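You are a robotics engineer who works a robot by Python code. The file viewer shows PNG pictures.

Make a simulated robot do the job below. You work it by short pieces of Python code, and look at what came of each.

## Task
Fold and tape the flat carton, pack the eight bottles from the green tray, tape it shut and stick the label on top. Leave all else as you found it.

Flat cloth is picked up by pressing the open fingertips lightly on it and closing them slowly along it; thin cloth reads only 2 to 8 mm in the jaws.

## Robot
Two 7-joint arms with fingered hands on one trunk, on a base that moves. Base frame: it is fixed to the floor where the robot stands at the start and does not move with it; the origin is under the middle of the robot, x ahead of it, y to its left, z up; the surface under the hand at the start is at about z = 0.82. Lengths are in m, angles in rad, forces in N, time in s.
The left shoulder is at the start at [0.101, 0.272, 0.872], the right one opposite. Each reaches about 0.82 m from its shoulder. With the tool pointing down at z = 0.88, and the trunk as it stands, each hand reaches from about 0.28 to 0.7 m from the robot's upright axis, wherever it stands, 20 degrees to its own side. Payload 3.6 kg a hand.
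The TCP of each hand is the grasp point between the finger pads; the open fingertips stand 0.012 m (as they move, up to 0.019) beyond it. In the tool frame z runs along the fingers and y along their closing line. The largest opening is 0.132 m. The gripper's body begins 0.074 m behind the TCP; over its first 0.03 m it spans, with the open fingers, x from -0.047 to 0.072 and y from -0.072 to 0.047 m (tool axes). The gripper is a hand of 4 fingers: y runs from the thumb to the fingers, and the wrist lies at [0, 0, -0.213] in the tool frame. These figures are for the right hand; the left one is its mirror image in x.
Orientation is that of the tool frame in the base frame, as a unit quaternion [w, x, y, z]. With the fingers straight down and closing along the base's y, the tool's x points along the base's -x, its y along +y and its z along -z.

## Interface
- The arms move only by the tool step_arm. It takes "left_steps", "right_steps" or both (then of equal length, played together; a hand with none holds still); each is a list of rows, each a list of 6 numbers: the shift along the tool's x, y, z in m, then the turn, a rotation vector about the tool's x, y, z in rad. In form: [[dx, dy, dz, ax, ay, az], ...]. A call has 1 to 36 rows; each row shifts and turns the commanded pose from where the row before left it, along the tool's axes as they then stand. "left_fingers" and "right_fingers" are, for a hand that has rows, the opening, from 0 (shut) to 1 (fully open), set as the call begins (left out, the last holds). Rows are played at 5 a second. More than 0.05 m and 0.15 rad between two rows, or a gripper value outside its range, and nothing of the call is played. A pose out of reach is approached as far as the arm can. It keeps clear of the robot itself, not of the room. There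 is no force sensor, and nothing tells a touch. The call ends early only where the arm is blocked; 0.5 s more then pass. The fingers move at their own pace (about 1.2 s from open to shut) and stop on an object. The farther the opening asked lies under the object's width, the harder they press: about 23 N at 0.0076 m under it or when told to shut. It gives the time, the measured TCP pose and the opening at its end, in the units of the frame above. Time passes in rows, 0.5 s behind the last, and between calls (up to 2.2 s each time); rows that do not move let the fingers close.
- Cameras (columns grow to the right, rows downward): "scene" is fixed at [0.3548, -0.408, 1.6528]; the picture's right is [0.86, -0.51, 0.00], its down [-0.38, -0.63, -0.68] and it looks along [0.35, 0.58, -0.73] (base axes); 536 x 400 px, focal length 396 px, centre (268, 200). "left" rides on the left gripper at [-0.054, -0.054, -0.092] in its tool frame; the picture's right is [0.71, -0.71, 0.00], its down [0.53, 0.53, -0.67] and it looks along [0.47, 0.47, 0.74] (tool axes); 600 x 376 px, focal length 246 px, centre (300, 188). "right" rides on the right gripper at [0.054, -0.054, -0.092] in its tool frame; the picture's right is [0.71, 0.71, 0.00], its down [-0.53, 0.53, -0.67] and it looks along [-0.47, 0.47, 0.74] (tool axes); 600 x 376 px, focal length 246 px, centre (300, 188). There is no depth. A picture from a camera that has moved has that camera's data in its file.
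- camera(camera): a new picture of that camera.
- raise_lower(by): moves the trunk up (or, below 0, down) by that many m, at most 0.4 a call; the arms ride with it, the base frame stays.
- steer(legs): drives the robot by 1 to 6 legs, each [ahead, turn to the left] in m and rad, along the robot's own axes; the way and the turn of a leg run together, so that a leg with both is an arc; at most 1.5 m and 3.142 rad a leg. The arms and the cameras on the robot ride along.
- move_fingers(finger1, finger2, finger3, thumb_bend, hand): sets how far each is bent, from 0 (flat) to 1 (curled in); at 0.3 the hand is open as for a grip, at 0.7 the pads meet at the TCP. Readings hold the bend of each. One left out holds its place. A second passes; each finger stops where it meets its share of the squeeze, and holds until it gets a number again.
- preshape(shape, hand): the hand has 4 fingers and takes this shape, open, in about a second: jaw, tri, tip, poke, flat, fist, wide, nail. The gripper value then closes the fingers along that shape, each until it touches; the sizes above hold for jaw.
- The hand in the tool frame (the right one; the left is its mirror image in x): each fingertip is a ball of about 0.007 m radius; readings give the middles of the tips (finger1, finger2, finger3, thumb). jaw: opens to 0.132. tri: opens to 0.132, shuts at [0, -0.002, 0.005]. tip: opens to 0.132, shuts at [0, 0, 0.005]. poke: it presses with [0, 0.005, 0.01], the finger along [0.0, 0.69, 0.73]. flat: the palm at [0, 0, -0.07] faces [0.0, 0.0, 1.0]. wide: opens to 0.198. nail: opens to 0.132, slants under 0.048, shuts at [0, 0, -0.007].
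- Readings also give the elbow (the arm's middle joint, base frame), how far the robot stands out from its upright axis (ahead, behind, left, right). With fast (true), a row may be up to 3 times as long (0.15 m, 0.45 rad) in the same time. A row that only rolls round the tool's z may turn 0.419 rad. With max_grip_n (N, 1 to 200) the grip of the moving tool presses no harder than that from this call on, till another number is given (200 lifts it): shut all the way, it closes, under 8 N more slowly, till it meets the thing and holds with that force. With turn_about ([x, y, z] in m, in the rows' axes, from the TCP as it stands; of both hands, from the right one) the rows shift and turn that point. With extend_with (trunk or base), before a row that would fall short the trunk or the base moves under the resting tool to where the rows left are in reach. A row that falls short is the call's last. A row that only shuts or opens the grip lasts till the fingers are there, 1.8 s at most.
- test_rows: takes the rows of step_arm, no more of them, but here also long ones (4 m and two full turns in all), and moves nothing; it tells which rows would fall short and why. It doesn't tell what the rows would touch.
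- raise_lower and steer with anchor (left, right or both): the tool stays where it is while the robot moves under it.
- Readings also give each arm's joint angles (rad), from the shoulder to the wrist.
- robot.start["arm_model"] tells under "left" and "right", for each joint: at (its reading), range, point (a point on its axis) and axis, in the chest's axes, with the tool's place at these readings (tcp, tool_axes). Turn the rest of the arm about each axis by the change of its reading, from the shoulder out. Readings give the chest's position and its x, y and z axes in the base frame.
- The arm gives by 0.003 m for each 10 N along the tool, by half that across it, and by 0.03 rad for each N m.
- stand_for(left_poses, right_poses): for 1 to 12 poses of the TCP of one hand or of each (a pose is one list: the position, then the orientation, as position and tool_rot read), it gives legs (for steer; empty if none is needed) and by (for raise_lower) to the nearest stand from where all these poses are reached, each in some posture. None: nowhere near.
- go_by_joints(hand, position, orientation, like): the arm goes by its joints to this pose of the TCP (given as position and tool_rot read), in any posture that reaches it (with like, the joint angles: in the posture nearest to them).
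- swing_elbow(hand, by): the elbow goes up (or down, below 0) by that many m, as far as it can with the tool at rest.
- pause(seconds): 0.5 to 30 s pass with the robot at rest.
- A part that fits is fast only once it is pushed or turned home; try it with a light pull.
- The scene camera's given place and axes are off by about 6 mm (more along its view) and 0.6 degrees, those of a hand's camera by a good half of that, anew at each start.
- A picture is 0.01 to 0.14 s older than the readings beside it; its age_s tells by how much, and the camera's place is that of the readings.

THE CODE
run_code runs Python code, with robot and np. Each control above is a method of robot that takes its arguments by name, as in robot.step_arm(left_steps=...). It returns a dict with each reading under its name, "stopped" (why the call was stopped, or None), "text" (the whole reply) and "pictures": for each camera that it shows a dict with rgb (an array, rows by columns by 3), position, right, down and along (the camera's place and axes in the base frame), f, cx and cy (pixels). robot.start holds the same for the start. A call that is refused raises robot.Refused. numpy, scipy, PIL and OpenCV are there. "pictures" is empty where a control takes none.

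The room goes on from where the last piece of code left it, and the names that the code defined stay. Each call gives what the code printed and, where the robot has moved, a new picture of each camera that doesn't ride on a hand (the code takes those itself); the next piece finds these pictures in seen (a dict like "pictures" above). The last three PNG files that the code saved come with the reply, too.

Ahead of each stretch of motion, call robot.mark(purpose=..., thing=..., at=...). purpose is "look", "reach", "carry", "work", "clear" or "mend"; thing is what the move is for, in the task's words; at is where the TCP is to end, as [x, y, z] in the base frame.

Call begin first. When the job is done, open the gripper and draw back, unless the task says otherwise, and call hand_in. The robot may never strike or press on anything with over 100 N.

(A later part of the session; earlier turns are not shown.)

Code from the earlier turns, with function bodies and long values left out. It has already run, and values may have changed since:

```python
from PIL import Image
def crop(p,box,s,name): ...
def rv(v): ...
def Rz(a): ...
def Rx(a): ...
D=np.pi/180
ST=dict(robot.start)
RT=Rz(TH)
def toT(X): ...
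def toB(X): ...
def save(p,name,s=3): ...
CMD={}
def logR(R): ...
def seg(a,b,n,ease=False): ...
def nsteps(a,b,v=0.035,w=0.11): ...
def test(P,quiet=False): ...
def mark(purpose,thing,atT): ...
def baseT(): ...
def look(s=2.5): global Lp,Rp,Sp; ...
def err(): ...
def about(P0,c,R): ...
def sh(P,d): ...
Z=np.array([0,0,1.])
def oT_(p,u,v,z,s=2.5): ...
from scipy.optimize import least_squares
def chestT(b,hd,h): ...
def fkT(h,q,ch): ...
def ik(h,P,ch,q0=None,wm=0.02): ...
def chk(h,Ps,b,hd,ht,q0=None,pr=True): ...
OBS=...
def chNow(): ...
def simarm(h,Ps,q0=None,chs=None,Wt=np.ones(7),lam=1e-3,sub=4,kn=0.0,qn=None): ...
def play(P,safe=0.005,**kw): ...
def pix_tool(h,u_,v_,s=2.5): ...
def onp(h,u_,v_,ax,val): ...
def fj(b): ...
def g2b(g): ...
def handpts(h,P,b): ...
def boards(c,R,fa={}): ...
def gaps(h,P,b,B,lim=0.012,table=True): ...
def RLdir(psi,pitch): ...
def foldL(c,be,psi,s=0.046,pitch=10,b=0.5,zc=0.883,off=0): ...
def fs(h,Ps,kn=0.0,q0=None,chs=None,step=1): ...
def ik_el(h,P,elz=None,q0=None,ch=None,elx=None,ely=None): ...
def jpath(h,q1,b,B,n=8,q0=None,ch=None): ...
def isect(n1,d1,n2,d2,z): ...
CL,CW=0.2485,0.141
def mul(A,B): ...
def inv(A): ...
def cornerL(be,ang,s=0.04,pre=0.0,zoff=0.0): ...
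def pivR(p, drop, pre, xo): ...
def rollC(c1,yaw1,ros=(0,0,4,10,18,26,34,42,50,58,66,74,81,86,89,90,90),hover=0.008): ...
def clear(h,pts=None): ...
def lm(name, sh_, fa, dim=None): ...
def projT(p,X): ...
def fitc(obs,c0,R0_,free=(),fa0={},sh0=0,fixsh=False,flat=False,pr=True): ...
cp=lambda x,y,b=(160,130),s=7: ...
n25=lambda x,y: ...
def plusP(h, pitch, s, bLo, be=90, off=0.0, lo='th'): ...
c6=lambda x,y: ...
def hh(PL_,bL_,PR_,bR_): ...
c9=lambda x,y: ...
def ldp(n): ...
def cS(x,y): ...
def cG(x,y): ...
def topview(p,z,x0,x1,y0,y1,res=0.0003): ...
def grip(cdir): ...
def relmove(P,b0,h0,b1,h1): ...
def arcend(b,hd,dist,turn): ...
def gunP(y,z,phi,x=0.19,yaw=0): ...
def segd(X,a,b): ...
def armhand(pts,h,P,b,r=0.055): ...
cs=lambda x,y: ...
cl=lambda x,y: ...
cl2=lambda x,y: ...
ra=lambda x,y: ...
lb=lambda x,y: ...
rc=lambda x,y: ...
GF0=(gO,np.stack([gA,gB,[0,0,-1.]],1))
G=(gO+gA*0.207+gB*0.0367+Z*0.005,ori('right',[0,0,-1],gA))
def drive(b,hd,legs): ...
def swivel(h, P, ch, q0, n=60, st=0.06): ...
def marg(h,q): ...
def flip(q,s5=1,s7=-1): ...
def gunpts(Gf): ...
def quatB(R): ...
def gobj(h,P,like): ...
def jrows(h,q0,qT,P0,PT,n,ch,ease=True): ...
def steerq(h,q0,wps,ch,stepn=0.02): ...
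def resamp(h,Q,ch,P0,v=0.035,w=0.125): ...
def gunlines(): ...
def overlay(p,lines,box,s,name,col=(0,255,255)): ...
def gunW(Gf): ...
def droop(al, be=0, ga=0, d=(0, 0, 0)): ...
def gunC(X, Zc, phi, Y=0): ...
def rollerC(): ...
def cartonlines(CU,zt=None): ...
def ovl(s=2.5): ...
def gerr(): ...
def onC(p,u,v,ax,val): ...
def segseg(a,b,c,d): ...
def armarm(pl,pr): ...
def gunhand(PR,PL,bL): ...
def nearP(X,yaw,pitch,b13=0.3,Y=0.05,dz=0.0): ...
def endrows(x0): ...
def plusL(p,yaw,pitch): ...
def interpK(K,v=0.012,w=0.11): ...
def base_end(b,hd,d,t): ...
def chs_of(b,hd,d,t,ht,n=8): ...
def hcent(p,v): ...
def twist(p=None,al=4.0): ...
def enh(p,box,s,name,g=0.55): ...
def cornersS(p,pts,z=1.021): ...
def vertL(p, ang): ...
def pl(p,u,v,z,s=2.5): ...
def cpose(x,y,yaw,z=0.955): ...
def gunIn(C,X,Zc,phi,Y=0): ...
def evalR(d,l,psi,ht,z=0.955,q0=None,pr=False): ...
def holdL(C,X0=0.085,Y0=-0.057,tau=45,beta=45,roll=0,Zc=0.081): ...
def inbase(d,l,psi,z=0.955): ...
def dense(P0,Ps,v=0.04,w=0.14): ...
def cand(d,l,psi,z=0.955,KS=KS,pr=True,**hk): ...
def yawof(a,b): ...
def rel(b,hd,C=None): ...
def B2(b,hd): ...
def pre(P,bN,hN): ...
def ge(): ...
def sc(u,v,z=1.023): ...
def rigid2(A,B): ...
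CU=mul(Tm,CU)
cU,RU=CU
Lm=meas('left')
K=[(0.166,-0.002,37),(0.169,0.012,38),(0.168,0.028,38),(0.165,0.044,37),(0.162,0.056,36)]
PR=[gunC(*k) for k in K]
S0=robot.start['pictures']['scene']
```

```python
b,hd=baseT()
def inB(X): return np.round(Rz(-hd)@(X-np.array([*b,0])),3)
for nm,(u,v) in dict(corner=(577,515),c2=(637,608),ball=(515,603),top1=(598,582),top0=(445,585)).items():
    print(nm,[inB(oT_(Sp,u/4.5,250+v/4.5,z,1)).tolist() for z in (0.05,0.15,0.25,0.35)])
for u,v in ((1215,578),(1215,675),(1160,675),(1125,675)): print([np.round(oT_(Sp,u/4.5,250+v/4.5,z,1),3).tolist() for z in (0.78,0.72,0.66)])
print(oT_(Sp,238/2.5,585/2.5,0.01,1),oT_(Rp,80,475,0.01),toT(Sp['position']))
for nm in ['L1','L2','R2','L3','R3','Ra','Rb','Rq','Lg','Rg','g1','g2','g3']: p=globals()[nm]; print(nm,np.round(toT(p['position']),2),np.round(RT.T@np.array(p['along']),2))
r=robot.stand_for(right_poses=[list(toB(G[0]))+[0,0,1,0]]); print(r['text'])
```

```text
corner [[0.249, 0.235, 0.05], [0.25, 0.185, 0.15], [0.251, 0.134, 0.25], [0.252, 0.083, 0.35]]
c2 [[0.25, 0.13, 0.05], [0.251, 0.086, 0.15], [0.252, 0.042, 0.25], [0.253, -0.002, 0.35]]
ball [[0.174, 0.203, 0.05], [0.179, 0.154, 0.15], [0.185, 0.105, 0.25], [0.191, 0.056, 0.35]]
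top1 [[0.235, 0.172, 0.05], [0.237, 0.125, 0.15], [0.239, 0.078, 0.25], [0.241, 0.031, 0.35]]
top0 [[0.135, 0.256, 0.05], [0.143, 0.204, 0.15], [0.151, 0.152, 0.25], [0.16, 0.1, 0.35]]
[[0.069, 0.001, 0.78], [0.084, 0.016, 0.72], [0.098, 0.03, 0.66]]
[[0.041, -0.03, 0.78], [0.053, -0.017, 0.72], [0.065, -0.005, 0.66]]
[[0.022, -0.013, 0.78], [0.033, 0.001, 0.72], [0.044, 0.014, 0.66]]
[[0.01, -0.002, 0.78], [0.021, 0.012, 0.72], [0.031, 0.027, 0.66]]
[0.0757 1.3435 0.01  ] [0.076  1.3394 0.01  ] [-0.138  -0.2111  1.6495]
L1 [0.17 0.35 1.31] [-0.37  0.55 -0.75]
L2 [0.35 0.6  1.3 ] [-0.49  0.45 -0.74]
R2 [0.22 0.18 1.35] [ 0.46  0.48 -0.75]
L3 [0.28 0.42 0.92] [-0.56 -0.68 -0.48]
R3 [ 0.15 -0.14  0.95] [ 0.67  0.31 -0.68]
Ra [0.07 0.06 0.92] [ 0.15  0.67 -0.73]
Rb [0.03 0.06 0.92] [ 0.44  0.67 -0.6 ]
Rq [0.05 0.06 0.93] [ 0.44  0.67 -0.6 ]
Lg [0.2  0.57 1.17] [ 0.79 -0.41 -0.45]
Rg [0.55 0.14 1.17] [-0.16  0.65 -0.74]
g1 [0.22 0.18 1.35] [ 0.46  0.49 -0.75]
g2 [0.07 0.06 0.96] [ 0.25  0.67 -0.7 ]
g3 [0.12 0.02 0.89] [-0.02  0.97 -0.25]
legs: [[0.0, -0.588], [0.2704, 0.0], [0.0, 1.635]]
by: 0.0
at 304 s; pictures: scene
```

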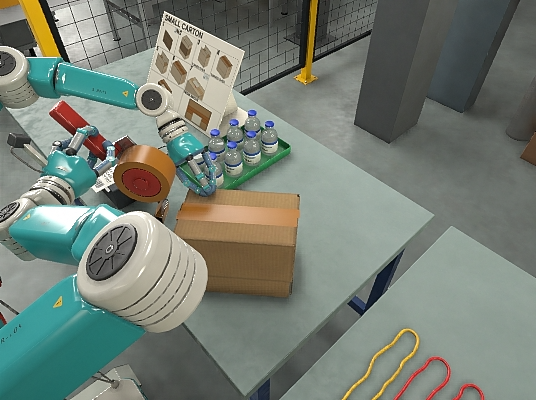

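```python
old=np.array([sc(*x) for x in ((795,277),(773,535))]); new=np.array([sc(*x) for x in ((798,271),(777,528))]); print((new-old)@RU)
Tm=(np.zeros(3),np.eye(3)); piv=cU+RU@np.array([0.075,-0.055,0]); CU=about(CU,piv,Rz(0.9*D)); cU,RU=CU; print(cU,rel(*[baseT()[0],baseT()[1]/D]),np.degrees(np.arctan2(RU[1,0],RU[0,0]))-90)
T2G=droop(4.0,0,-2.5,(0,-0.001,0)); G2T2=inv(T2G); ovl()
def clampP(h,C,al,roll,Zc=-0.012,gap=0.0):
    # hand on an end wall; al = yaw of the tool off the wall normal (deg, about carton Z)
    s=1 if h=='left' else -1; z=Rz(al*D)@np.array([-s,0,0.]); R=np.stack([np.cross(Z,z),Z,z],1)@Rz(roll*D)
    tip=np.array([s*(CL/2+0.0015+0.007+gap),0,Zc]); return mul(C,(tip-0.005*z,R))
def flipC(C0,C1,al,sg,s,lift=0.05,Zc=-0.012):
    # carton pose at progress s of the roll about the hands' axis
    ax=C0[1]@Rz(al*D)@np.array([1.,0,0]); R=rv(ax*sg*np.pi*s)@C0[1]; Re=rv(ax*sg*np.pi)@C0[1]
    dy=logR(C1[1]@Re.T); R=rv(dy*s)@R; g0=C0[0]+C0[1]@[0,0,Zc]; g1=C1[0]+C1[1]@[0,0,Zc]; return (g0+(g1-g0)*s-R@np.array([0,0,Zc]),R)
def upC(x,y,yaw,z=0.8905): c,R=cpose(x,y,yaw,z); return (c,R@Rx(np.pi))
def bestik(h,P,ch,seeds):
    o=[ik(h,P,ch,s_,wm=0.05) for s_ in seeds]; o=[x for x in o if x[1]<0.001]; return max(o,key=lambda x:x[2]) if o else None
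sR=[np.array([1.5,1.1,-1.6,1.0,-2.6,-1.6,0.]),np.array([1.5,1.1,-1.6,1.0,2.6,-1.6,0.]),np.array([1.5,1.1,-1.6,1.0,0.3,1.6,0.])]; sL=[np.array([1.5,1.3,-1.6,1.8,0.,0.8,0.])]
for bb,hh_,ht in [((-0.25,0.30),15,0.305),((-0.25,0.30),15,0.2),((-0.25,0.30),22,0.305),((-0.26,0.28),22,0.2),((-0.235,0.33),18,0.25)]:
  for al in (-11,-16):
    ch=chestT(bb,hh_,ht); C1=upC(0.2,0.2,42.8+2*al); s=''
    for h,sd in (('right',sR),('left',sL)):
        P0=clampP(h,CU,al,0); Pe=mul(C1,mul(inv(CU),P0)); Pe=(Pe[0],Pe[1]@Rz(np.pi))
        for P in (P0,Pe):
            x=bestik(h,P,ch,sd); s+=' | '+('none' if x is None else '%s m%.2f'%(np.round(x[0][[1,3,4,5]],2),x[2]))
    print(bb,hh_,ht,al,s)
```

```text
[[-0.0012 -0.0038  0.    ]
 [-0.0014 -0.0035  0.    ]]
[0.1882 0.2283 0.955 ] (np.float64(0.581), np.float64(-0.129), np.float64(44.2)) 42.7764058464779
(-0.25, 0.3) 15 0.305 -11  | [ 0.94  0.76 -0.03  1.84] m0.16 | [ 0.99  0.75 -0.04  1.92] m0.09 | [ 0.59  2.09  0.38 -0.16] m0.42 | [0.53 1.81 0.38 0.03] m0.71
(-0.25, 0.3) 15 0.305 -16  | [ 1.01  0.9  -0.03  1.71] m0.30 | [ 1.14  1.02 -0.04  1.73] m0.27 | [ 0.65  2.05  0.43 -0.05] m0.46 | [0.56 1.68 0.27 0.2 ] m0.84
(-0.25, 0.3) 15 0.2 -11  | [ 1.21  1.15 -0.    1.7 ] m0.31 | [ 1.3   1.19 -0.01  1.77] m0.24 | [ 0.32  2.33  0.78 -0.73] m0.18 | [ 0.58  2.09  0.46 -0.27] m0.42
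(-0.25, 0.3) 15 0.2 -16  | [1.26 1.24 0.01 1.59] m0.42 | [1.41 1.38 0.01 1.63] m0.38 | [ 0.38  2.29  0.97 -0.67] m0.22 | [ 0.67  1.97  0.55 -0.05] m0.54
(-0.25, 0.3) 22 0.305 -11  | [ 1.17  1.   -0.02  1.75] m0.26 | [ 1.2   0.97 -0.02  1.83] m0.18 | [ 0.52  1.99  0.41 -0.09] m0.52 | [0.44 1.69 0.34 0.11] m0.82
(-0.25, 0.3) 22 0.305 -16  | [ 1.22  1.1  -0.01  1.64] m0.37 | [ 1.31  1.18 -0.01  1.69] m0.32 | [0.57 1.94 0.41 0.03] m0.57 | [0.43 1.54 0.11 0.28] m0.83
(-0.26, 0.28) 22 0.2 -11  | [1.36 1.28 0.02 1.63] m0.38 | [1.44 1.31 0.01 1.7 ] m0.30 | [ 0.49  2.21  0.85 -0.46] m0.30 | [ 0.57  1.95  0.53 -0.11] m0.56
(-0.26, 0.28) 22 0.2 -16  | [1.41 1.36 0.04 1.52] m0.48 | [1.54 1.48 0.04 1.58] m0.43 | [ 0.67  2.16  0.77 -0.19] m0.35 | [0.61 1.8  0.41 0.12] m0.71
(-0.235, 0.33) 18 0.25 -11  | [ 1.24  1.11 -0.01  1.76] m0.25 | [ 1.3   1.1  -0.02  1.84] m0.17 | [ 0.43  2.19  0.47 -0.41] m0.32 | [ 0.45  1.93  0.32 -0.16] m0.58
(-0.235, 0.33) 18 0.25 -16  | [1.3  1.2  0.   1.65] m0.36 | [ 1.41  1.28 -0.    1.71] m0.30 | [ 0.51  2.15  0.56 -0.28] m0.36 | [0.5  1.8  0.46 0.02] m0.71
at 304 s; pictures: a.png, b.png, c.png
```

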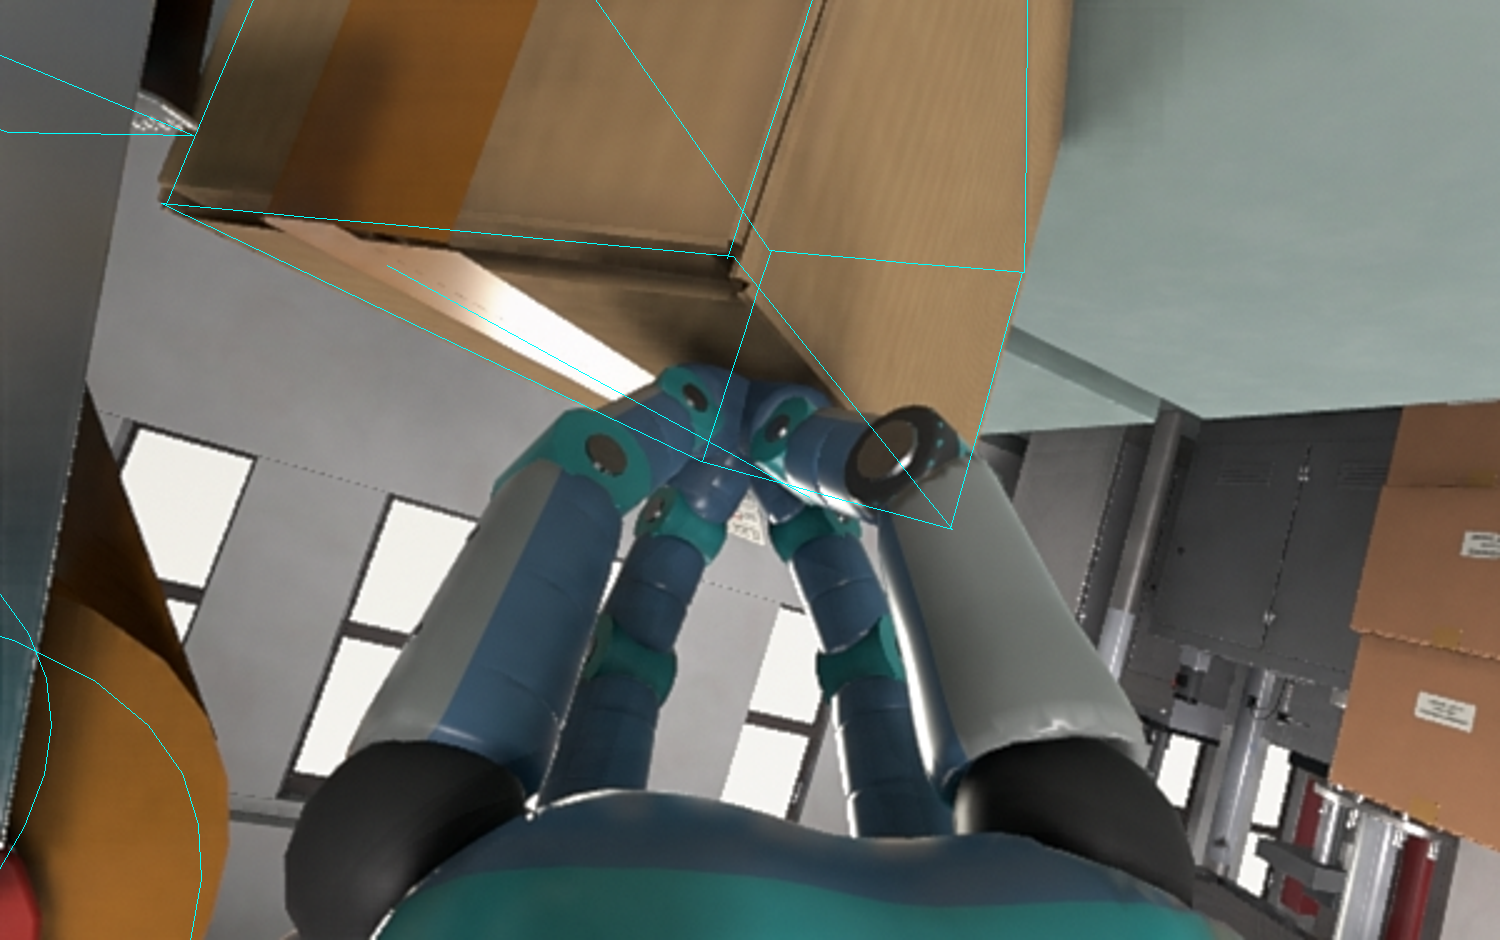

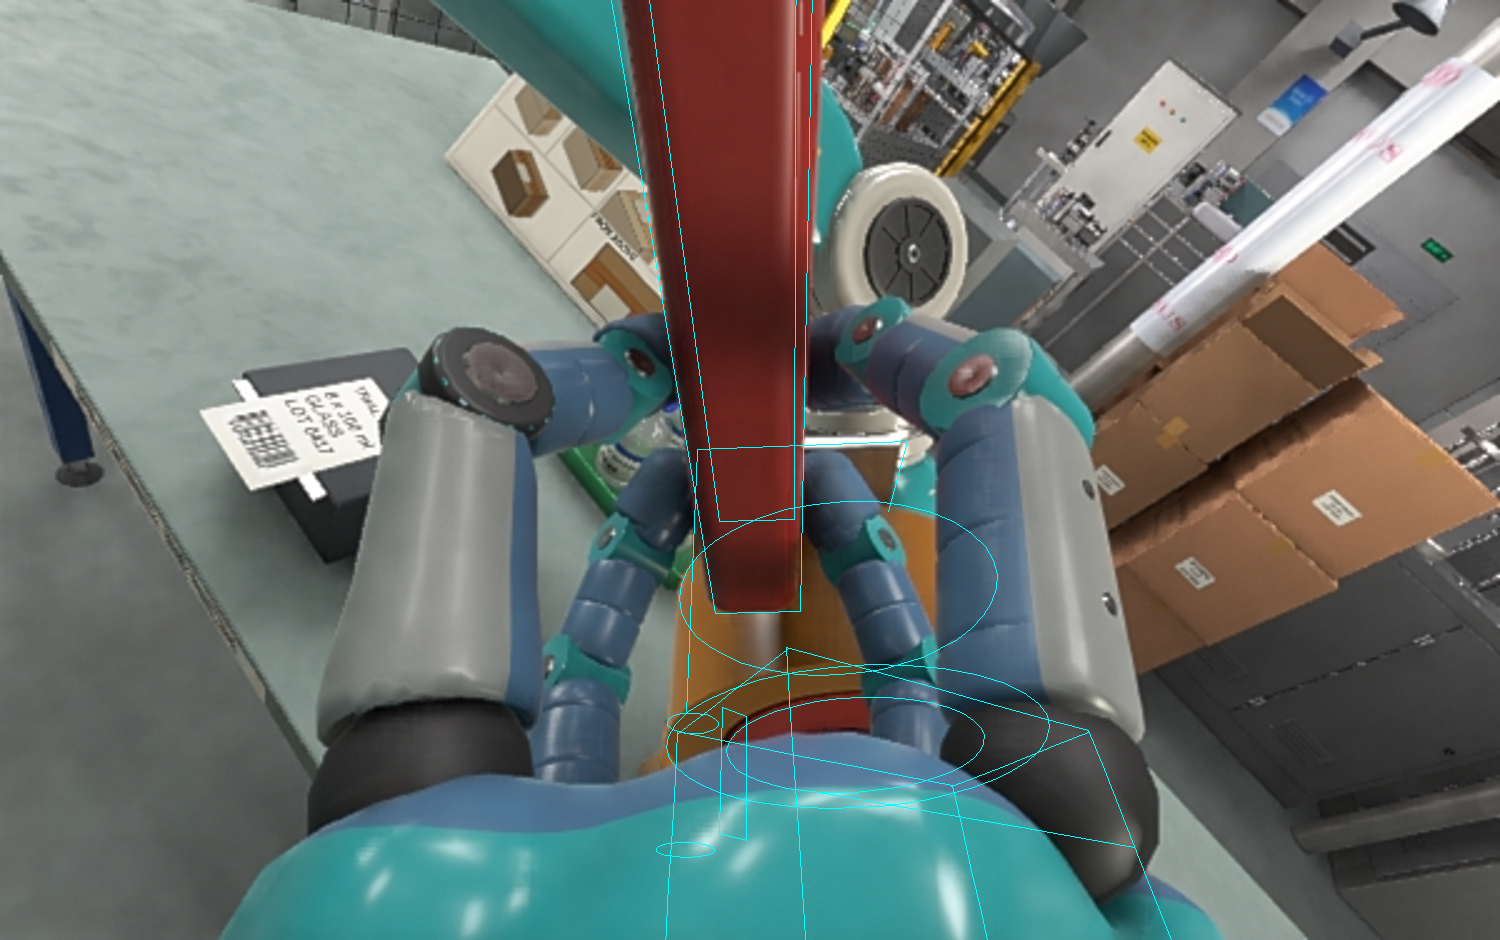

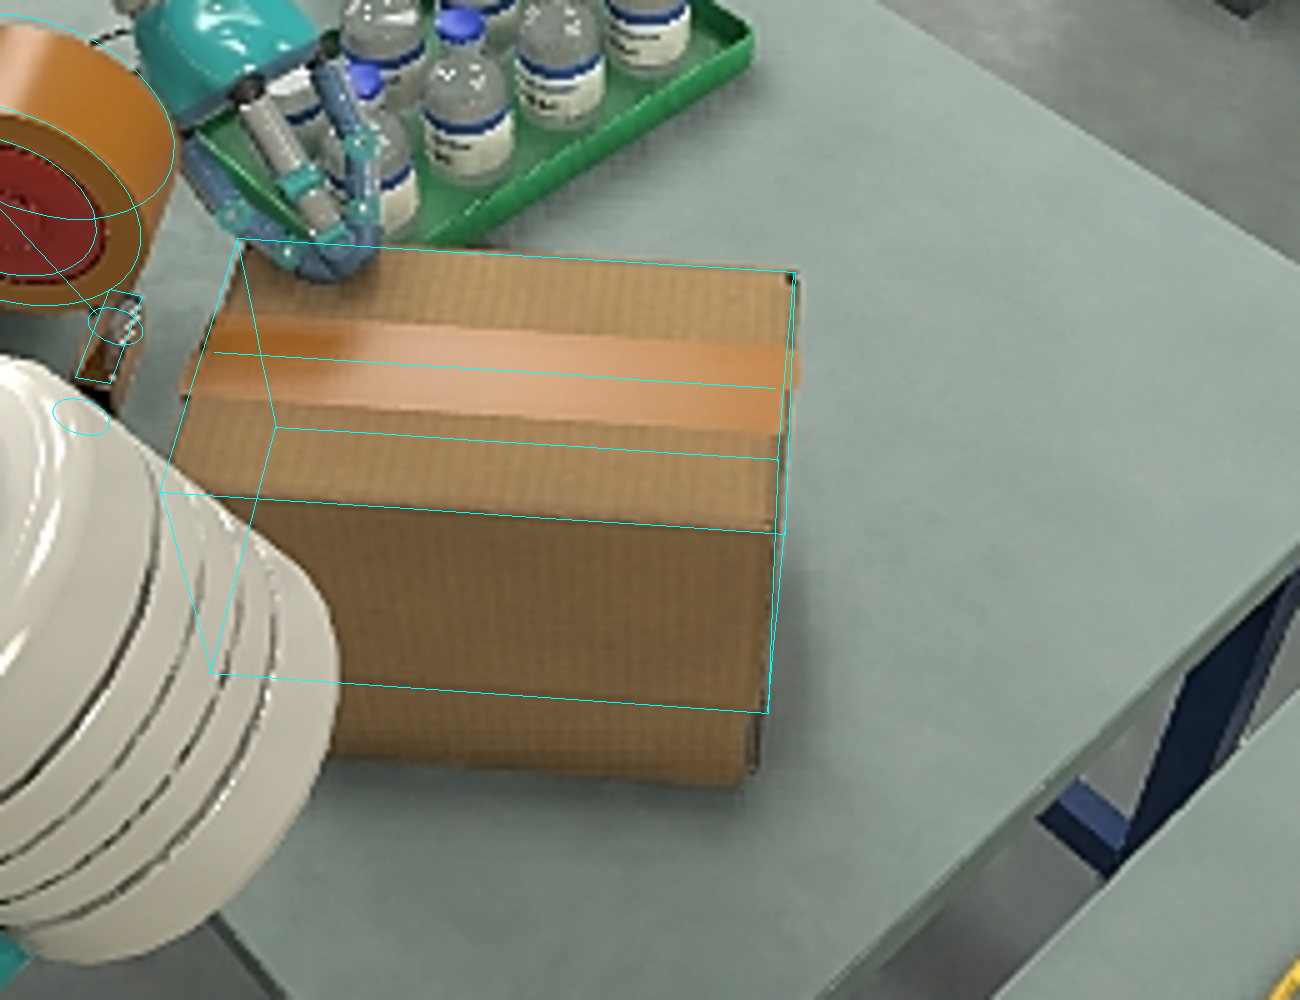

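```python
b0,h0=baseT(); h0/=D
def legs3(bT,hT,b0,h0,back=False):
    def f(x):
        b,h=base_end(b0,h0,0,x[0]); b,h=base_end(b,h,x[1],0); b,h=base_end(b,h,0,hT-h); return b-np.array(bT)
    d=np.array(bT)-b0; a=np.degrees(np.arctan2(*( -d if back else d)[::-1]))-h0; s=least_squares(f,[a,np.linalg.norm(d)*(-1 if back else 1)]).x
    return [(0,s[0]),(s[1],0),(0,hT-h0-s[0])]
bF,hF=np.array([-0.255,0.29]),22.0; LG=legs3(bF,hF,b0,h0); print(LG); chF=chestT(bF,hF,0.305)
def gunflat(grip,ang,z=0.8485):
    a=np.array([np.cos(ang*D),np.sin(ang*D),0]); b=np.array([a[1],-a[0],0]); R=np.stack([a,b,np.cross(a,b)],1)
    return (np.array([grip[0],grip[1],z])-0.207*a-0.0367*b,R)
print(GF0[0],np.round(GF0[1],3))
GT=gunflat((0.405,0.29),103); print(GT[0],GT[0]+GT[1]@[0.105,0.0617,0],GT[0]+GT[1]@[0.29,0.0367,0])
PT=mul(GT,G2T2); print(PT[0],PT[1][:,2])
for dz in (0,0.1,0.22): chk('right',[sh(PT,[0,0,dz])],bF,hF,0.305,q0=np.array([1.5,1,-1.6,1,-1.2,1.3,-2.2]))
X,Rr,N=gunpts(GT); Xc=(X-cU)@RU; print('gun to carton',np.min(np.hypot(np.maximum(abs(Xc[:,0])-0.125,0),np.maximum(abs(Xc[:,1])-0.072,0))-Rr))
preR=pre(sh(PT,[-0.02,-0.01,0.225]),bF,hF)
W1=gunC(-0.08,0.125,28); print(preR[0],W1[0])
PRr=dense(CMD['right'],[gunC(0.15,0.105,34),W1,preR],v=0.035,w=0.12); oR=fs('right',PRr,step=2)
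```

```text
[(0, np.float64(-25.108593435534253)), (np.float64(0.14754310863610445), 0), (0, np.float64(48.56724046171868))]
[0.5442 0.364  0.8485] [[ 0.194 -0.981  0.   ]
 [-0.981 -0.194  0.   ]
 [ 0.    -0.    -1.   ]]
[0.4158 0.08   0.8485] [0.4523 0.1962 0.8485] [0.3863 0.3709 0.8485]
[0.4044 0.2904 0.8527] [ 0.0175 -0.0668 -0.9976]
   r [0.404 0.29  0.853] q [ 1.47  0.55 -1.59  0.78 -1.42  1.32 -1.66] err 0.000 marg 0.68 elbow [0.2  0.11 1.14]
   r [0.404 0.29  0.953] q [ 1.66  0.65 -1.67  0.88 -1.28  1.43 -1.64] err 0.000 marg 0.58 elbow [0.2  0.1  1.21]
   r [0.404 0.29  1.073] q [ 1.88  0.66 -1.78  0.77 -1.1   1.6  -1.73] err 0.000 marg 0.41 elbow [0.18 0.11 1.27]
gun to carton 0.07240502967705448
[0.1928 0.1086 1.0777] [0.1949 0.2149 1.2802]
0 [0.019 0.407 1.226] q [ 2.05  0.83 -1.54  2.38  0.25 -1.15 -2.5 ] elb [-0.1   0.    1.34] wr [-0.1   0.31  1.24] {} 
2 [0.046 0.376 1.256] q [ 2.05  0.99 -1.53  2.34  0.3  -0.95 -2.55] elb [-0.12 -0.04  1.34] wr [-0.07  0.27  1.26] {} 
4 [0.089 0.33  1.263] q [ 1.99  1.14 -1.55  2.26  0.27 -0.72 -2.59] elb [-0.14 -0.08  1.33] wr [-0.03  0.23  1.27] {} 
6 [0.131 0.284 1.27 ] q [ 1.95  1.24 -1.57  2.14  0.25 -0.49 -2.61] elb [-0.16 -0.11  1.32] wr [0.01 0.18 1.28] {} 
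8 [0.174 0.238 1.277] q [ 1.91  1.29 -1.6   1.97  0.26 -0.27 -2.63] elb [-0.17 -0.12  1.31] wr [0.05 0.13 1.29] {} 
10 [0.195 0.207 1.266] q [ 2.12  1.29 -1.9   1.85  0.37 -0.06 -2.67] elb [-0.18 -0.11  1.34] wr [0.08 0.1  1.29] {} 
12 [0.194 0.192 1.237] q [ 2.45  1.15 -2.37  1.76  0.43  0.16 -2.57] elb [-0.2  -0.07  1.4 ] wr [0.09 0.09 1.3 ] {} 
14 [0.194 0.177 1.208] q [ 2.56  0.97 -2.57  1.66  0.36  0.38 -2.42] elb [-0.2  -0.02  1.43] wr [0.1  0.11 1.31] {} 0.026
16 [0.194 0.162 1.179] q [ 2.52  0.9  -2.57  1.54  0.04  0.57 -2.12] elb [-0.18 -0.    1.43] wr [0.11 0.11 1.31] {} 0.027
18 [0.194 0.147 1.15 ] q [ 2.44  0.83 -2.57  1.4  -0.17  0.78 -1.96] elb [-0.16  0.01  1.41] wr [0.14 0.1  1.29] {} 0.008
20 [0.193 0.131 1.121] q [ 2.36  0.73 -2.57  1.25 -0.27  0.99 -1.91] elb [-0.13  0.04  1.39] wr [0.16 0.11 1.27] {} 0.003
22 [0.193 0.116 1.092] q [ 2.25  0.62 -2.57  1.07 -0.35  1.2  -1.9 ] elb [-0.1   0.06  1.36] wr [0.18 0.12 1.25] {} 0.002
23 [0.193 0.109 1.078] q [ 2.18  0.56 -2.57  0.96 -0.39  1.31 -1.91] elb [-0.09  0.08  1.34] wr [0.19 0.12 1.24] {} 0.002
at 304 s; pictures: none, as the robot has not moved
```

```python
ch=chNow(); q0=np.array(ST['right_joint angles']); qT=ik('right',preR,ch,np.array([1.88,0.66,-1.78,0.85,-1.1,1.6,-1.73]))[0]; print(qT)
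PA=gunC(0.15,0.105,34); qA=simarm('right',dense(CMD['right'],[PA]))[-1][0]
for qM in ([1.9,1.2,-1.55,1.75,0.0,0.0,-2.45],[1.9,1.15,-1.55,1.65,-0.1,0.15,-2.4]):
    Q=steerq('right',qA,[(qM,20),(qT,30)],ch); print(np.round(Q[-1],2),np.round(fkT('right',Q[-1],ch)[0]-preR[0],3))
    Pj=resamp('right',Q,ch,PA,v=0.04,w=0.125)
    n=len(Pj); dp=preR[0]-Pj[-1][0]; dw=logR(preR[1]@Pj[-1][1].T); Pj=[(p+dp*max(0,(i+1-n/2)/(n/2)),rv(dw*max(0,(i+1-n/2)/(n/2)))@R) for i,(p,R) in enumerate(Pj)]
    PRr=dense(CMD['right'],[PA],v=0.03)+Pj; oR=fs('right',PRr,step=3)
    print([round(float((lambda X,Rr,N:(X[:,2]-Rr).min())(*gunpts(mul(p,T2G)))),3) for p in PRr])
```

```text
[ 1.9093  0.7503 -1.7912  0.9721 -1.0877  1.557  -1.6375]
[ 2.15  0.65 -2.31  1.05 -0.35  1.31 -2.12] [-0.027  0.075  0.007]
0 [0.019 0.407 1.226] q [ 2.05  0.83 -1.54  2.38  0.25 -1.15 -2.5 ] elb [-0.1   0.    1.34] wr [-0.1   0.31  1.24] {} 
3 [0.092 0.381 1.288] q [ 1.99  1.   -1.49  2.14  0.22 -0.69 -2.54] elb [-0.12 -0.05  1.33] wr [-0.02  0.27  1.29] {} 
6 [0.173 0.3   1.314] q [ 1.88  1.15 -1.48  1.84  0.13 -0.17 -2.58] elb [-0.14 -0.1   1.3 ] wr [0.07 0.18 1.31] {} 
9 [0.186 0.298 1.277] q [ 1.92  1.1  -1.62  1.6   0.09  0.3  -2.59] elb [-0.13 -0.08  1.31] wr [0.11 0.16 1.3 ] {} 
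12 [0.182 0.287 1.209] q [ 2.06  0.99 -1.89  1.43 -0.05  0.66 -2.45] elb [-0.12 -0.05  1.34] wr [0.14 0.15 1.28] {} 
15 [0.184 0.23  1.147] q [ 2.2   0.87 -2.17  1.29 -0.22  0.92 -2.24] elb [-0.12 -0.01  1.36] wr [0.15 0.14 1.27] {} 
18 [0.189 0.158 1.102] q [ 2.23  0.7  -2.41  1.12 -0.35  1.15 -2.03] elb [-0.1   0.04  1.36] wr [0.17 0.13 1.26] {} 
20 [0.193 0.109 1.078] q [ 2.18  0.57 -2.54  0.96 -0.42  1.32 -1.9 ] elb [-0.08  0.07  1.34] wr [0.19 0.12 1.24] {} 
[1.022, 1.048, 1.064, 1.079, 1.091, 1.101, 1.106, 1.104, 1.09, 1.071, 1.049, 1.028, 1.01, 0.996, 0.988, 0.986, 0.989, 0.997, 1.01, 1.025, 1.041]
[ 2.15  0.65 -2.31  1.05 -0.36  1.31 -2.1 ] [-0.025  0.073  0.007]
0 [0.019 0.407 1.226] q [ 2.05  0.83 -1.54  2.38  0.25 -1.15 -2.5 ] elb [-0.1   0.    1.34] wr [-0.1   0.31  1.24] {} 
3 [0.089 0.393 1.291] q [ 1.98  0.98 -1.48  2.12  0.2  -0.66 -2.54] elb [-0.11 -0.04  1.33] wr [-0.02  0.28  1.29] {} 
6 [0.171 0.322 1.316] q [ 1.88  1.1  -1.47  1.78  0.1  -0.08 -2.58] elb [-0.13 -0.08  1.3 ] wr [0.08 0.19 1.31] {} 
9 [0.188 0.303 1.272] q [ 1.94  1.07 -1.65  1.55  0.06  0.37 -2.57] elb [-0.12 -0.07  1.31] wr [0.12 0.16 1.3 ] {} 
12 [0.184 0.285 1.204] q [ 2.08  0.97 -1.91  1.39 -0.08  0.7  -2.42] elb [-0.12 -0.04  1.34] wr [0.14 0.16 1.29] {} 
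15 [0.186 0.227 1.145] q [ 2.2   0.85 -2.18  1.27 -0.24  0.95 -2.22] elb [-0.12 -0.    1.36] wr [0.16 0.14 1.27] {} 
18 [0.19  0.157 1.101] q [ 2.22  0.69 -2.4   1.11 -0.36  1.17 -2.02] elb [-0.1   0.04  1.36] wr [0.18 0.13 1.26] {} 
20 [0.193 0.109 1.078] q [ 2.17  0.57 -2.53  0.96 -0.43  1.32 -1.89] elb [-0.08  0.07  1.34] wr [0.19 0.12 1.24] {} 
[1.022, 1.048, 1.065, 1.082, 1.096, 1.106, 1.11, 1.108, 1.09, 1.068, 1.045, 1.025, 1.008, 0.996, 0.989, 0.988, 0.992, 1.0, 1.012, 1.026, 1.041]
at 304 s; pictures: none, as the robot has not moved
```

```python
GT=gunflat((0.44,0.125),-100); print(GT[0],GT[0]+GT[1]@[0.105,0.0617,0],GT[0]+GT[1]@[0.29,0.0367,0])
PT=mul(GT,G2T2)
for dz in (0,0.1,0.22): chk('right',[sh(PT,[0,0,dz])],bF,hF,0.305,q0=np.array([1.5,1,-1.6,1,1.9,-1.3,-2.2]))
X,Rr,N=gunpts(GT); Xc=(X-cU)@RU; print('gun to carton',np.min(np.hypot(np.maximum(abs(Xc[:,0])-0.125,0),np.maximum(abs(Xc[:,1])-0.072,0))-Rr))
def gpath(G0,Gs,v=0.035,w=0.12):
    # interpolate in the gun's own (roller) frame
    o=[]
    for G1 in Gs:
        n=max(nsteps(G0,G1,v,w),nsteps(mul(G0,G2T2),mul(G1,G2T2),v,w)); o+=[mul(g,G2T2) for g in seg(G0,G1,n)]; G0=G1
    return o
GpreT=sh(GT,[-0.03,0.0,0.235]); Gpre=pre(GpreT,bF,hF)
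G0=mul(CMD['right'],T2G); GA=mul(gunC(0.15,0.11,30),T2G)
PRr=gpath(G0,[GA,Gpre]); oR=fs('right',PRr,step=2)
low=lambda p:(lambda X,Rr,N:(X[:,2]-Rr).min())(*gunpts(mul(p,T2G)))
print([round(float(low(p)),3) for p in PRr]); print(Gpre[0]); print([gunhand(p,Lm,0.7)[0] for p in PRr])
```

```text
[0.5121 0.3225 0.8485] [0.4331 0.2298 0.8485] [0.4256 0.0433 0.8485]
   r [0.44  0.124 0.853] q [ 1.25  0.97 -1.36  0.97  1.7  -1.28 -1.53] err 0.000 marg 0.73 elbow [ 0.19 -0.03  1.13]
   r [0.44  0.124 0.953] q [ 1.46  1.07 -1.46  1.05  1.81 -1.4  -1.5 ] err 0.000 marg 0.61 elbow [ 0.19 -0.04  1.2 ]
   r [0.44  0.124 1.073] q [ 1.74  1.09 -1.6   0.95  1.96 -1.57 -1.55] err 0.000 marg 0.44 elbow [ 0.18 -0.02  1.26]
gun to carton 0.0615611237397776
0 [0.021 0.406 1.221] q [ 2.03  0.82 -1.54  2.38  0.24 -1.16 -2.48] elb [-0.09  0.    1.33] wr [-0.1   0.3   1.23] {} 
2 [0.034 0.389 1.263] q [ 2.08  0.95 -1.5   2.34  0.35 -0.99 -2.51] elb [-0.12 -0.03  1.35] wr [-0.09  0.29  1.27] {} 
4 [0.023 0.386 1.25 ] q [ 2.06  1.04 -1.55  2.36  0.26 -0.76 -2.65] elb [-0.13 -0.05  1.34] wr [-0.08  0.27  1.26] {} 
6 [0.012 0.376 1.233] q [ 2.05  1.13 -1.61  2.36  0.17 -0.51 -2.78] elb [-0.15 -0.08  1.34] wr [-0.07  0.24  1.26] {} 
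8 [0.002 0.358 1.212] q [ 2.05  1.21 -1.68  2.34  0.08 -0.24 -2.91] elb [-0.16 -0.1   1.33] wr [-0.06  0.22  1.25] {} 
10 [-0.005  0.333  1.19 ] q [ 2.05  1.28 -1.76  2.29 -0.05  0.03 -3.  ] elb [-0.18 -0.12  1.33] wr [-0.05  0.19  1.24] {} 
12 [-0.009  0.301  1.166] q [ 1.99  1.35 -1.73  2.23 -0.28  0.3  -3.  ] elb [-0.19 -0.13  1.32] wr [-0.03  0.16  1.23] {} 
14 [-0.007  0.263  1.144] q [ 1.8   1.39 -1.55  2.14 -0.49  0.6  -3.  ] elb [-0.19 -0.15  1.29] wr [-0.02  0.13  1.23] {} 
16 [0.001 0.219 1.123] q [ 1.51  1.39 -1.21  2.03 -0.69  0.93 -3.  ] elb [-0.18 -0.16  1.24] wr [0.   0.1  1.22] {} 
18 [0.015 0.172 1.105] q [ 1.18  1.26 -0.75  1.89 -0.93  1.33 -3.  ] elb [-0.17 -0.16  1.18] wr [0.03 0.07 1.22] {} 
20 [0.036 0.122 1.092] q [ 0.98  0.95 -0.29  1.74 -1.26  1.87 -3.  ] elb [-0.13 -0.12  1.1 ] wr [0.05 0.04 1.22] {} 
22 [0.063 0.072 1.084] q [ 1.02  0.88 -0.23  1.55 -1.44  2.01 -3.  ] elb [-0.12 -0.11  1.1 ] wr [0.09 0.01 1.23] {} 0.021
24 [0.096 0.023 1.081] q [ 1.14  0.98 -0.43  1.38 -1.52  2.01 -3.  ] elb [-0.12 -0.12  1.14] wr [ 0.11 -0.02  1.23] {} 0.015
26 [ 0.134 -0.023  1.084] q [ 1.3   1.07 -0.7   1.25 -1.6   1.95 -3.  ] elb [-0.12 -0.12  1.18] wr [ 0.13 -0.04  1.24] {} 
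27 [ 0.155 -0.045  1.088] q [ 1.4   1.09 -0.87  1.16 -1.6   1.87 -3.  ] elb [-0.12 -0.12  1.2 ] wr [ 0.15 -0.05  1.25] {} 
[1.014, 1.034, 1.053, 1.053, 1.054, 1.054, 1.054, 1.054, 1.054, 1.054, 1.053, 1.053, 1.052, 1.052, 1.052, 1.051, 1.051, 1.05, 1.05, 1.05, 1.05, 1.049, 1.049, 1.048, 1.047, 1.048, 1.05, 1.051]
[0.2992 0.1084 1.0835]
[0.029, 0.026, 0.023, 0.018, 0.017, 0.018, 0.015, 0.012, 0.011, 0.012, 0.016, 0.024, 0.033, 0.042, 0.045, 0.049, 0.054, 0.059, 0.066, 0.075, 0.086, 0.099, 0.112, 0.127, 0.144, 0.162, 0.181, 0.201]
at 304 s; pictures: none, as the robot has not moved
```

```python
def gunup(p,yaw,phi,pitch=0):
    C=cpose(p[0],p[1],yaw,p[2]); Gf=mul(gunIn(C,0,0,phi),T2G); return (Gf[0],rv(C[1][:,0]*pitch*D)@Gf[1])
for W in ([gunup((0.17,0.24,1.075),0,0)],[gunup((0.15,0.27,1.075),5,5),gunup((0.2,0.16,1.08),-22,-35,15)],[gunup((0.15,0.26,1.075),-5,-5)]):
    PRr=gpath(G0,[GA]+W+[Gpre]); oR=fs('right',PRr,step=4); print(min(low(p) for p in PRr[2:]),test({'right':PRr},True))
```

```text
0 [0.021 0.406 1.221] q [ 2.03  0.82 -1.54  2.38  0.24 -1.16 -2.48] elb [-0.09  0.    1.33] wr [-0.1   0.3   1.23] {} 
4 [0.072 0.347 1.273] q [ 2.04  0.99 -1.49  2.31  0.37 -1.1  -2.42] elb [-0.12 -0.04  1.34] wr [-0.06  0.27  1.28] {} 
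8 [0.139 0.253 1.283] q [ 1.98  1.06 -1.47  2.2   0.45 -1.29 -2.26] elb [-0.13 -0.07  1.33] wr [-0.02  0.23  1.29] {} 
12 [0.187 0.16  1.275] q [ 1.93  1.1  -1.44  2.03  0.62 -1.41 -2.12] elb [-0.13 -0.08  1.32] wr [0.03 0.18 1.3 ] {} 
16 [0.212 0.075 1.245] q [ 1.87  1.13 -1.39  1.83  0.84 -1.47 -1.99] elb [-0.13 -0.09  1.3 ] wr [0.08 0.13 1.31] {} 
20 [0.214 0.006 1.201] q [ 1.79  1.15 -1.35  1.62  1.07 -1.54 -1.87] elb [-0.13 -0.1   1.29] wr [0.11 0.07 1.3 ] {} 
24 [ 0.198 -0.037  1.152] q [ 1.71  1.16 -1.3   1.43  1.31 -1.61 -1.73] elb [-0.13 -0.11  1.27] wr [0.13 0.02 1.29] {} 
28 [ 0.173 -0.052  1.11 ] q [ 1.62  1.16 -1.25  1.26  1.55 -1.68 -1.56] elb [-0.13 -0.11  1.25] wr [ 0.15 -0.03  1.26] {} 
31 [ 0.155 -0.045  1.088] q [ 1.56  1.16 -1.2   1.15  1.74 -1.72 -1.4 ] elb [-0.13 -0.12  1.24] wr [ 0.15 -0.05  1.25] {} 
1.0441032231061136 True
0 [0.021 0.406 1.221] q [ 2.03  0.82 -1.54  2.38  0.24 -1.16 -2.48] elb [-0.09  0.    1.33] wr [-0.1   0.3   1.23] {} 
4 [0.071 0.354 1.273] q [ 2.05  0.97 -1.49  2.3   0.39 -1.12 -2.43] elb [-0.12 -0.04  1.34] wr [-0.07  0.27  1.28] {} 
8 [0.134 0.273 1.284] q [ 2.02  0.99 -1.47  2.18  0.5  -1.33 -2.27] elb [-0.12 -0.05  1.34] wr [-0.02  0.25  1.29] {} 
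12 [0.168 0.154 1.274] q [ 1.91  1.17 -1.43  2.13  0.57 -1.4  -2.06] elb [-0.14 -0.1   1.31] wr [0.01 0.17 1.29] {} 
16 [0.177 0.036 1.237] q [ 1.78  1.36 -1.39  2.09  0.67 -1.37 -1.81] elb [-0.18 -0.14  1.29] wr [0.03 0.08 1.28] {} 
20 [ 0.184 -0.025  1.194] q [ 1.73  1.36 -1.36  1.9   0.94 -1.42 -1.69] elb [-0.18 -0.15  1.28] wr [0.06 0.04 1.28] {} 
24 [ 0.182 -0.053  1.149] q [ 1.69  1.3  -1.33  1.65  1.23 -1.5  -1.61] elb [-0.16 -0.14  1.27] wr [0.1  0.   1.27] {} 
28 [ 0.169 -0.059  1.112] q [ 1.64  1.24 -1.3   1.4   1.51 -1.59 -1.52] elb [-0.15 -0.13  1.26] wr [ 0.13 -0.03  1.26] {} 
32 [ 0.155 -0.045  1.088] q [ 1.59  1.17 -1.26  1.16  1.78 -1.7  -1.4 ] elb [-0.13 -0.12  1.24] wr [ 0.15 -0.05  1.25] {} 
1.0360643833973477 True
0 [0.021 0.406 1.221] q [ 2.03  0.82 -1.54  2.38  0.24 -1.16 -2.48] elb [-0.09  0.    1.33] wr [-0.1   0.3   1.23] {} 
4 [0.065 0.353 1.272] q [ 2.04  0.97 -1.48  2.33  0.36 -1.14 -2.41] elb [-0.12 -0.04  1.34] wr [-0.07  0.27  1.28] {} 
8 [0.115 0.271 1.281] q [ 1.99  1.01 -1.45  2.26  0.44 -1.4  -2.21] elb [-0.12 -0.05  1.33] wr [-0.04  0.24  1.28] {} 
12 [0.153 0.183 1.274] q [ 1.94  1.05 -1.41  2.14  0.59 -1.57 -2.04] elb [-0.12 -0.07  1.32] wr [-0.    0.21  1.29] {} 
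16 [0.184 0.095 1.245] q [ 1.85  1.11 -1.35  1.94  0.8  -1.6  -1.9 ] elb [-0.13 -0.09  1.3 ] wr [0.05 0.15 1.3 ] {} 
20 [0.194 0.022 1.201] q [ 1.77  1.15 -1.29  1.73  1.03 -1.63 -1.78] elb [-0.13 -0.1   1.28] wr [0.09 0.09 1.3 ] {} 
24 [ 0.186 -0.027  1.153] q [ 1.68  1.17 -1.24  1.51  1.27 -1.66 -1.66] elb [-0.13 -0.11  1.27] wr [0.12 0.03 1.29] {} 
28 [ 0.168 -0.047  1.11 ] q [ 1.59  1.16 -1.18  1.3   1.52 -1.71 -1.52] elb [-0.13 -0.12  1.25] wr [ 0.14 -0.02  1.26] {} 
31 [ 0.155 -0.045  1.088] q [ 1.52  1.15 -1.13  1.15  1.7  -1.75 -1.39] elb [-0.13 -0.12  1.23] wr [ 0.15 -0.05  1.25] {} 
1.043541641283987 True
at 304 s; pictures: scene
```

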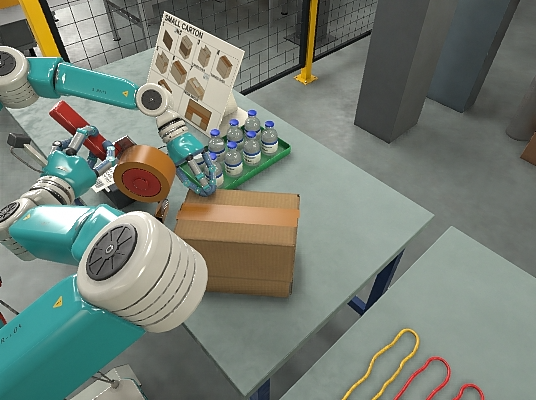

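```python
AL=-11; C1=upC(0.19,0.205,42.8+2*AL)
def flipP(h,roll,sg,C0=None,C1_=None,n=24,lift=0.05,itf=0.007,al=None):
    C0=C0 or CU; C1_=C1_ or C1; al=AL if al is None else al; P0=clampP(h,C0,al,roll,gap=-itf); T=mul(inv(C0),P0); o=[P0]; Cs=[C0]
    g0=(C0[0]+C0[1]@[0,0,-0.012])[2]; g1=(C1_[0]+C1_[1]@[0,0,-0.012])[2]
    for s in np.linspace(0,1,n+1):
        C=flipC(C0,C1_,al,sg,s); pts=C[0]+np.array([[sx*0.125,sy*0.072,z] for sx in (1,-1) for sy in (1,-1) for z in (0.07,-0.135)])@C[1].T
        Cs.append(sh(C,[0,0,0.82+0.028-pts[:,2].min()]))
    zz=np.array([(c[0]+c[1]@[0,0,-0.012])[2] for c in Cs[1:]]); hull=np.array([max(zz[i],max(min(zz[:i+1].max(),zz[i:].max()),0)) for i in range(len(zz))])
    sm=np.maximum(hull,np.convolve(np.pad(hull,2,'edge'),np.ones(5)/5,'valid'))
    Cs=[Cs[0]]+[sh(c,[0,0,a-b]) for c,a,b in zip(Cs[1:],sm,zz)]+[C1_]
    return [mul(c,T) for c in Cs],Cs
for h,seed in (('left',[1.3,0.55,-1.5,2.0,0.4,-0.1,0]),('right',[1.2,1.17,-1.6,1.0,0,1.75,0])):
    for roll in (0,90,-90):
        P0=clampP(h,CU,AL,roll); cam=handpts(h,P0,0.5)[0][-3]
        if cam[2]>P0[0][2]: continue
        q=max([ik(h,P0,chF,np.array(seed[:6]+[q7]),wm=0.03) for q7 in (-2,0,2)],key=lambda x:x[2]-100*x[1])[0]
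        for sg in (1,-1):
            Ps,Cs=flipP(h,roll,sg); o=simarm(h,Ps,q0=q,chs=[chF]); Q=np.array([x[0] for x in o])
            print(h,roll,sg,np.round(Q[0],2),np.round(Q[-1],2),'marg %.2f e %.3f'%(min(marg(h,x).min() for x in Q),max(x[2] for x in o)),'elb z',np.round([o[0][1][3][2],o[-1][1][3][2]],2),'flaps to',np.round(-Cs[13][1][:,2],1),{k:min(clear(h,x[1])[k] for x in o) for k in ('stand','table')})
print(np.round([ (c[0]+c[1]@[0,0,-0.012])[2] for c in Cs],3))
```

```text
left 0 1 [ 0.56  0.45 -1.03  1.96  1.25 -0.22 -0.55] [ 0.14 -0.22 -0.35  1.67  1.24 -1.05  1.88] marg 0.18 e 0.000 elb z [0.91 0.85] flaps to [-0.9 -0.5  0. ] {'stand': np.float64(0.048), 'table': np.float64(0.024)}
left 0 -1 [ 0.56  0.45 -1.03  1.96  1.25 -0.22 -0.55] [ 0.73  0.44 -1.19  1.7  -0.33  0.12 -2.03] marg 0.46 e 0.000 elb z [0.91 0.94] flaps to [0.9 0.5 0. ] {'stand': np.float64(0.015), 'table': np.float64(0.031)}
left 90 1 [ 0.7   0.53 -1.18  1.96  0.58 -0.07 -1.34] [ 0.29  0.06 -0.61  1.68  1.46 -0.72  0.41] marg 0.42 e 0.000 elb z [0.94 0.86] flaps to [-0.9 -0.5  0. ] {'stand': np.float64(0.042), 'table': np.float64(0.024)}
left 90 -1 [ 0.7   0.53 -1.18  1.96  0.58 -0.07 -1.34] [ 0.63  0.39 -1.07  1.7  -1.02  0.2  -2.99] marg 0.01 e 0.000 elb z [0.94 0.92] flaps to [0.9 0.5 0. ] {'stand': np.float64(0.02), 'table': np.float64(0.031)}
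right 0 1 [ 0.88  1.16 -1.31  1.02  0.01  1.71  1.04] [ 1.38  1.   -2.57  1.1   0.77  1.93  3.  ] marg 0.00 e 0.066 elb z [1.09 1.15] flaps to [-0.9 -0.5  0. ] {'stand': np.float64(0.583), 'table': np.float64(0.041)}
right 0 -1 [ 0.88  1.16 -1.31  1.02  0.01  1.71  1.04] [ 0.43  1.05 -0.58  1.05 -0.43  1.81 -1.94] marg 0.19 e 0.000 elb z [1.09 1.01] flaps to [0.9 0.5 0. ] {'stand': np.float64(0.59), 'table': np.float64(0.031)}
right -90 1 [ 0.87  1.15 -1.29  1.02 -0.    1.71 -0.52] [ 1.08  1.2  -1.99  1.07  0.32  1.78  2.22] marg 0.22 e 0.000 elb z [1.08 1.12] flaps to [-0.9 -0.5  0. ] {'stand': np.float64(0.59), 'table': np.float64(0.031)}
right -90 -1 [ 0.87  1.15 -1.29  1.02 -0.    1.71 -0.52] [ 0.35  0.68  0.17  1.04 -1.    2.01 -3.  ] marg 0.00 e 0.017 elb z [1.08 0.94] flaps to [0.9 0.5 0. ] {'stand': np.float64(0.59), 'table': np.float64(0.029)}
[0.943 0.977 0.983 0.991 0.998 1.002 1.003 1.002 0.998 0.991 0.983 0.979 0.975 0.973 0.973 0.973 0.973 0.973 0.973 0.973 0.971 0.966 0.96  0.952 0.943 0.937
 0.902]
at 304 s; pictures: none, as the robot has not moved
```

```python
GpreT=sh(GT,[-0.03,0.0,0.245]); Gpre=pre(GpreT,bF,hF); GA=mul(gunC(0.155,0.12,30),T2G)
PRr=gpath(mul(CMD['right'],T2G),[GA,gunup((0.17,0.24,1.085),0,0),Gpre],v=0.04,w=0.135)
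Lup=sh(CMD['left'],[0,0,0.035]); Lout=sh(CMD['left'],[0.0,0.10,0.10])
PLl=seg(CMD['left'],Lup,2)+seg(Lup,Lout,7,True); PLl+=[Lout]*(len(PRr)-len(PLl))
print(min(gunhand(a,b,0.7) for a,b in zip(PRr,PLl)),min(low(p) for p in PRr[2:]))
mark('carry','tape gun',PRr[-1][0])
play({'right':PRr,'left':PLl}); err(); look(); ovl()
```

```text
(0.024, 'roller', 'f1.m') 1.0540319987329008
  right elbow z 1.231..1.356 end [-0.13 -0.12  1.23] q [ 1.52  1.14 -1.09  1.14  1.68 -1.79 -1.4 ] min|q6| 0.99 margin 0.14 (j4) err 0.000 {}
  left elbow z 1.242..1.283 end [-0.06  0.74  1.28] q [ 1.84  0.83 -1.61  1.19 -0.52  1.06  1.75] min|q6| 0.86 margin 0.89 (j3) err 0.000 {}
left pos [0.1804 0.4239 1.1309] err mm [ 1.2 -0.3 -0.1] rot err [-0.002  0.001  0.002] w 0.0001 bend [0.7, 0.71, 0.7, 0.7] q [ 1.86  0.83 -1.64  1.19 -0.49  1.05  1.74] elb z 1.2851
right pos [ 0.1559 -0.0437  1.0968] err mm [ 1.3  1.1 -0.8] rot err [-0.002  0.001  0.004] w 0.0306 bend [0.63, 0.61, 0.63, 0.61] q [ 1.56  1.15 -1.16  1.14  1.72 -1.76 -1.4 ] elb z 1.2425
at 310 s; pictures: scene, a.png, b.png, c.png
```

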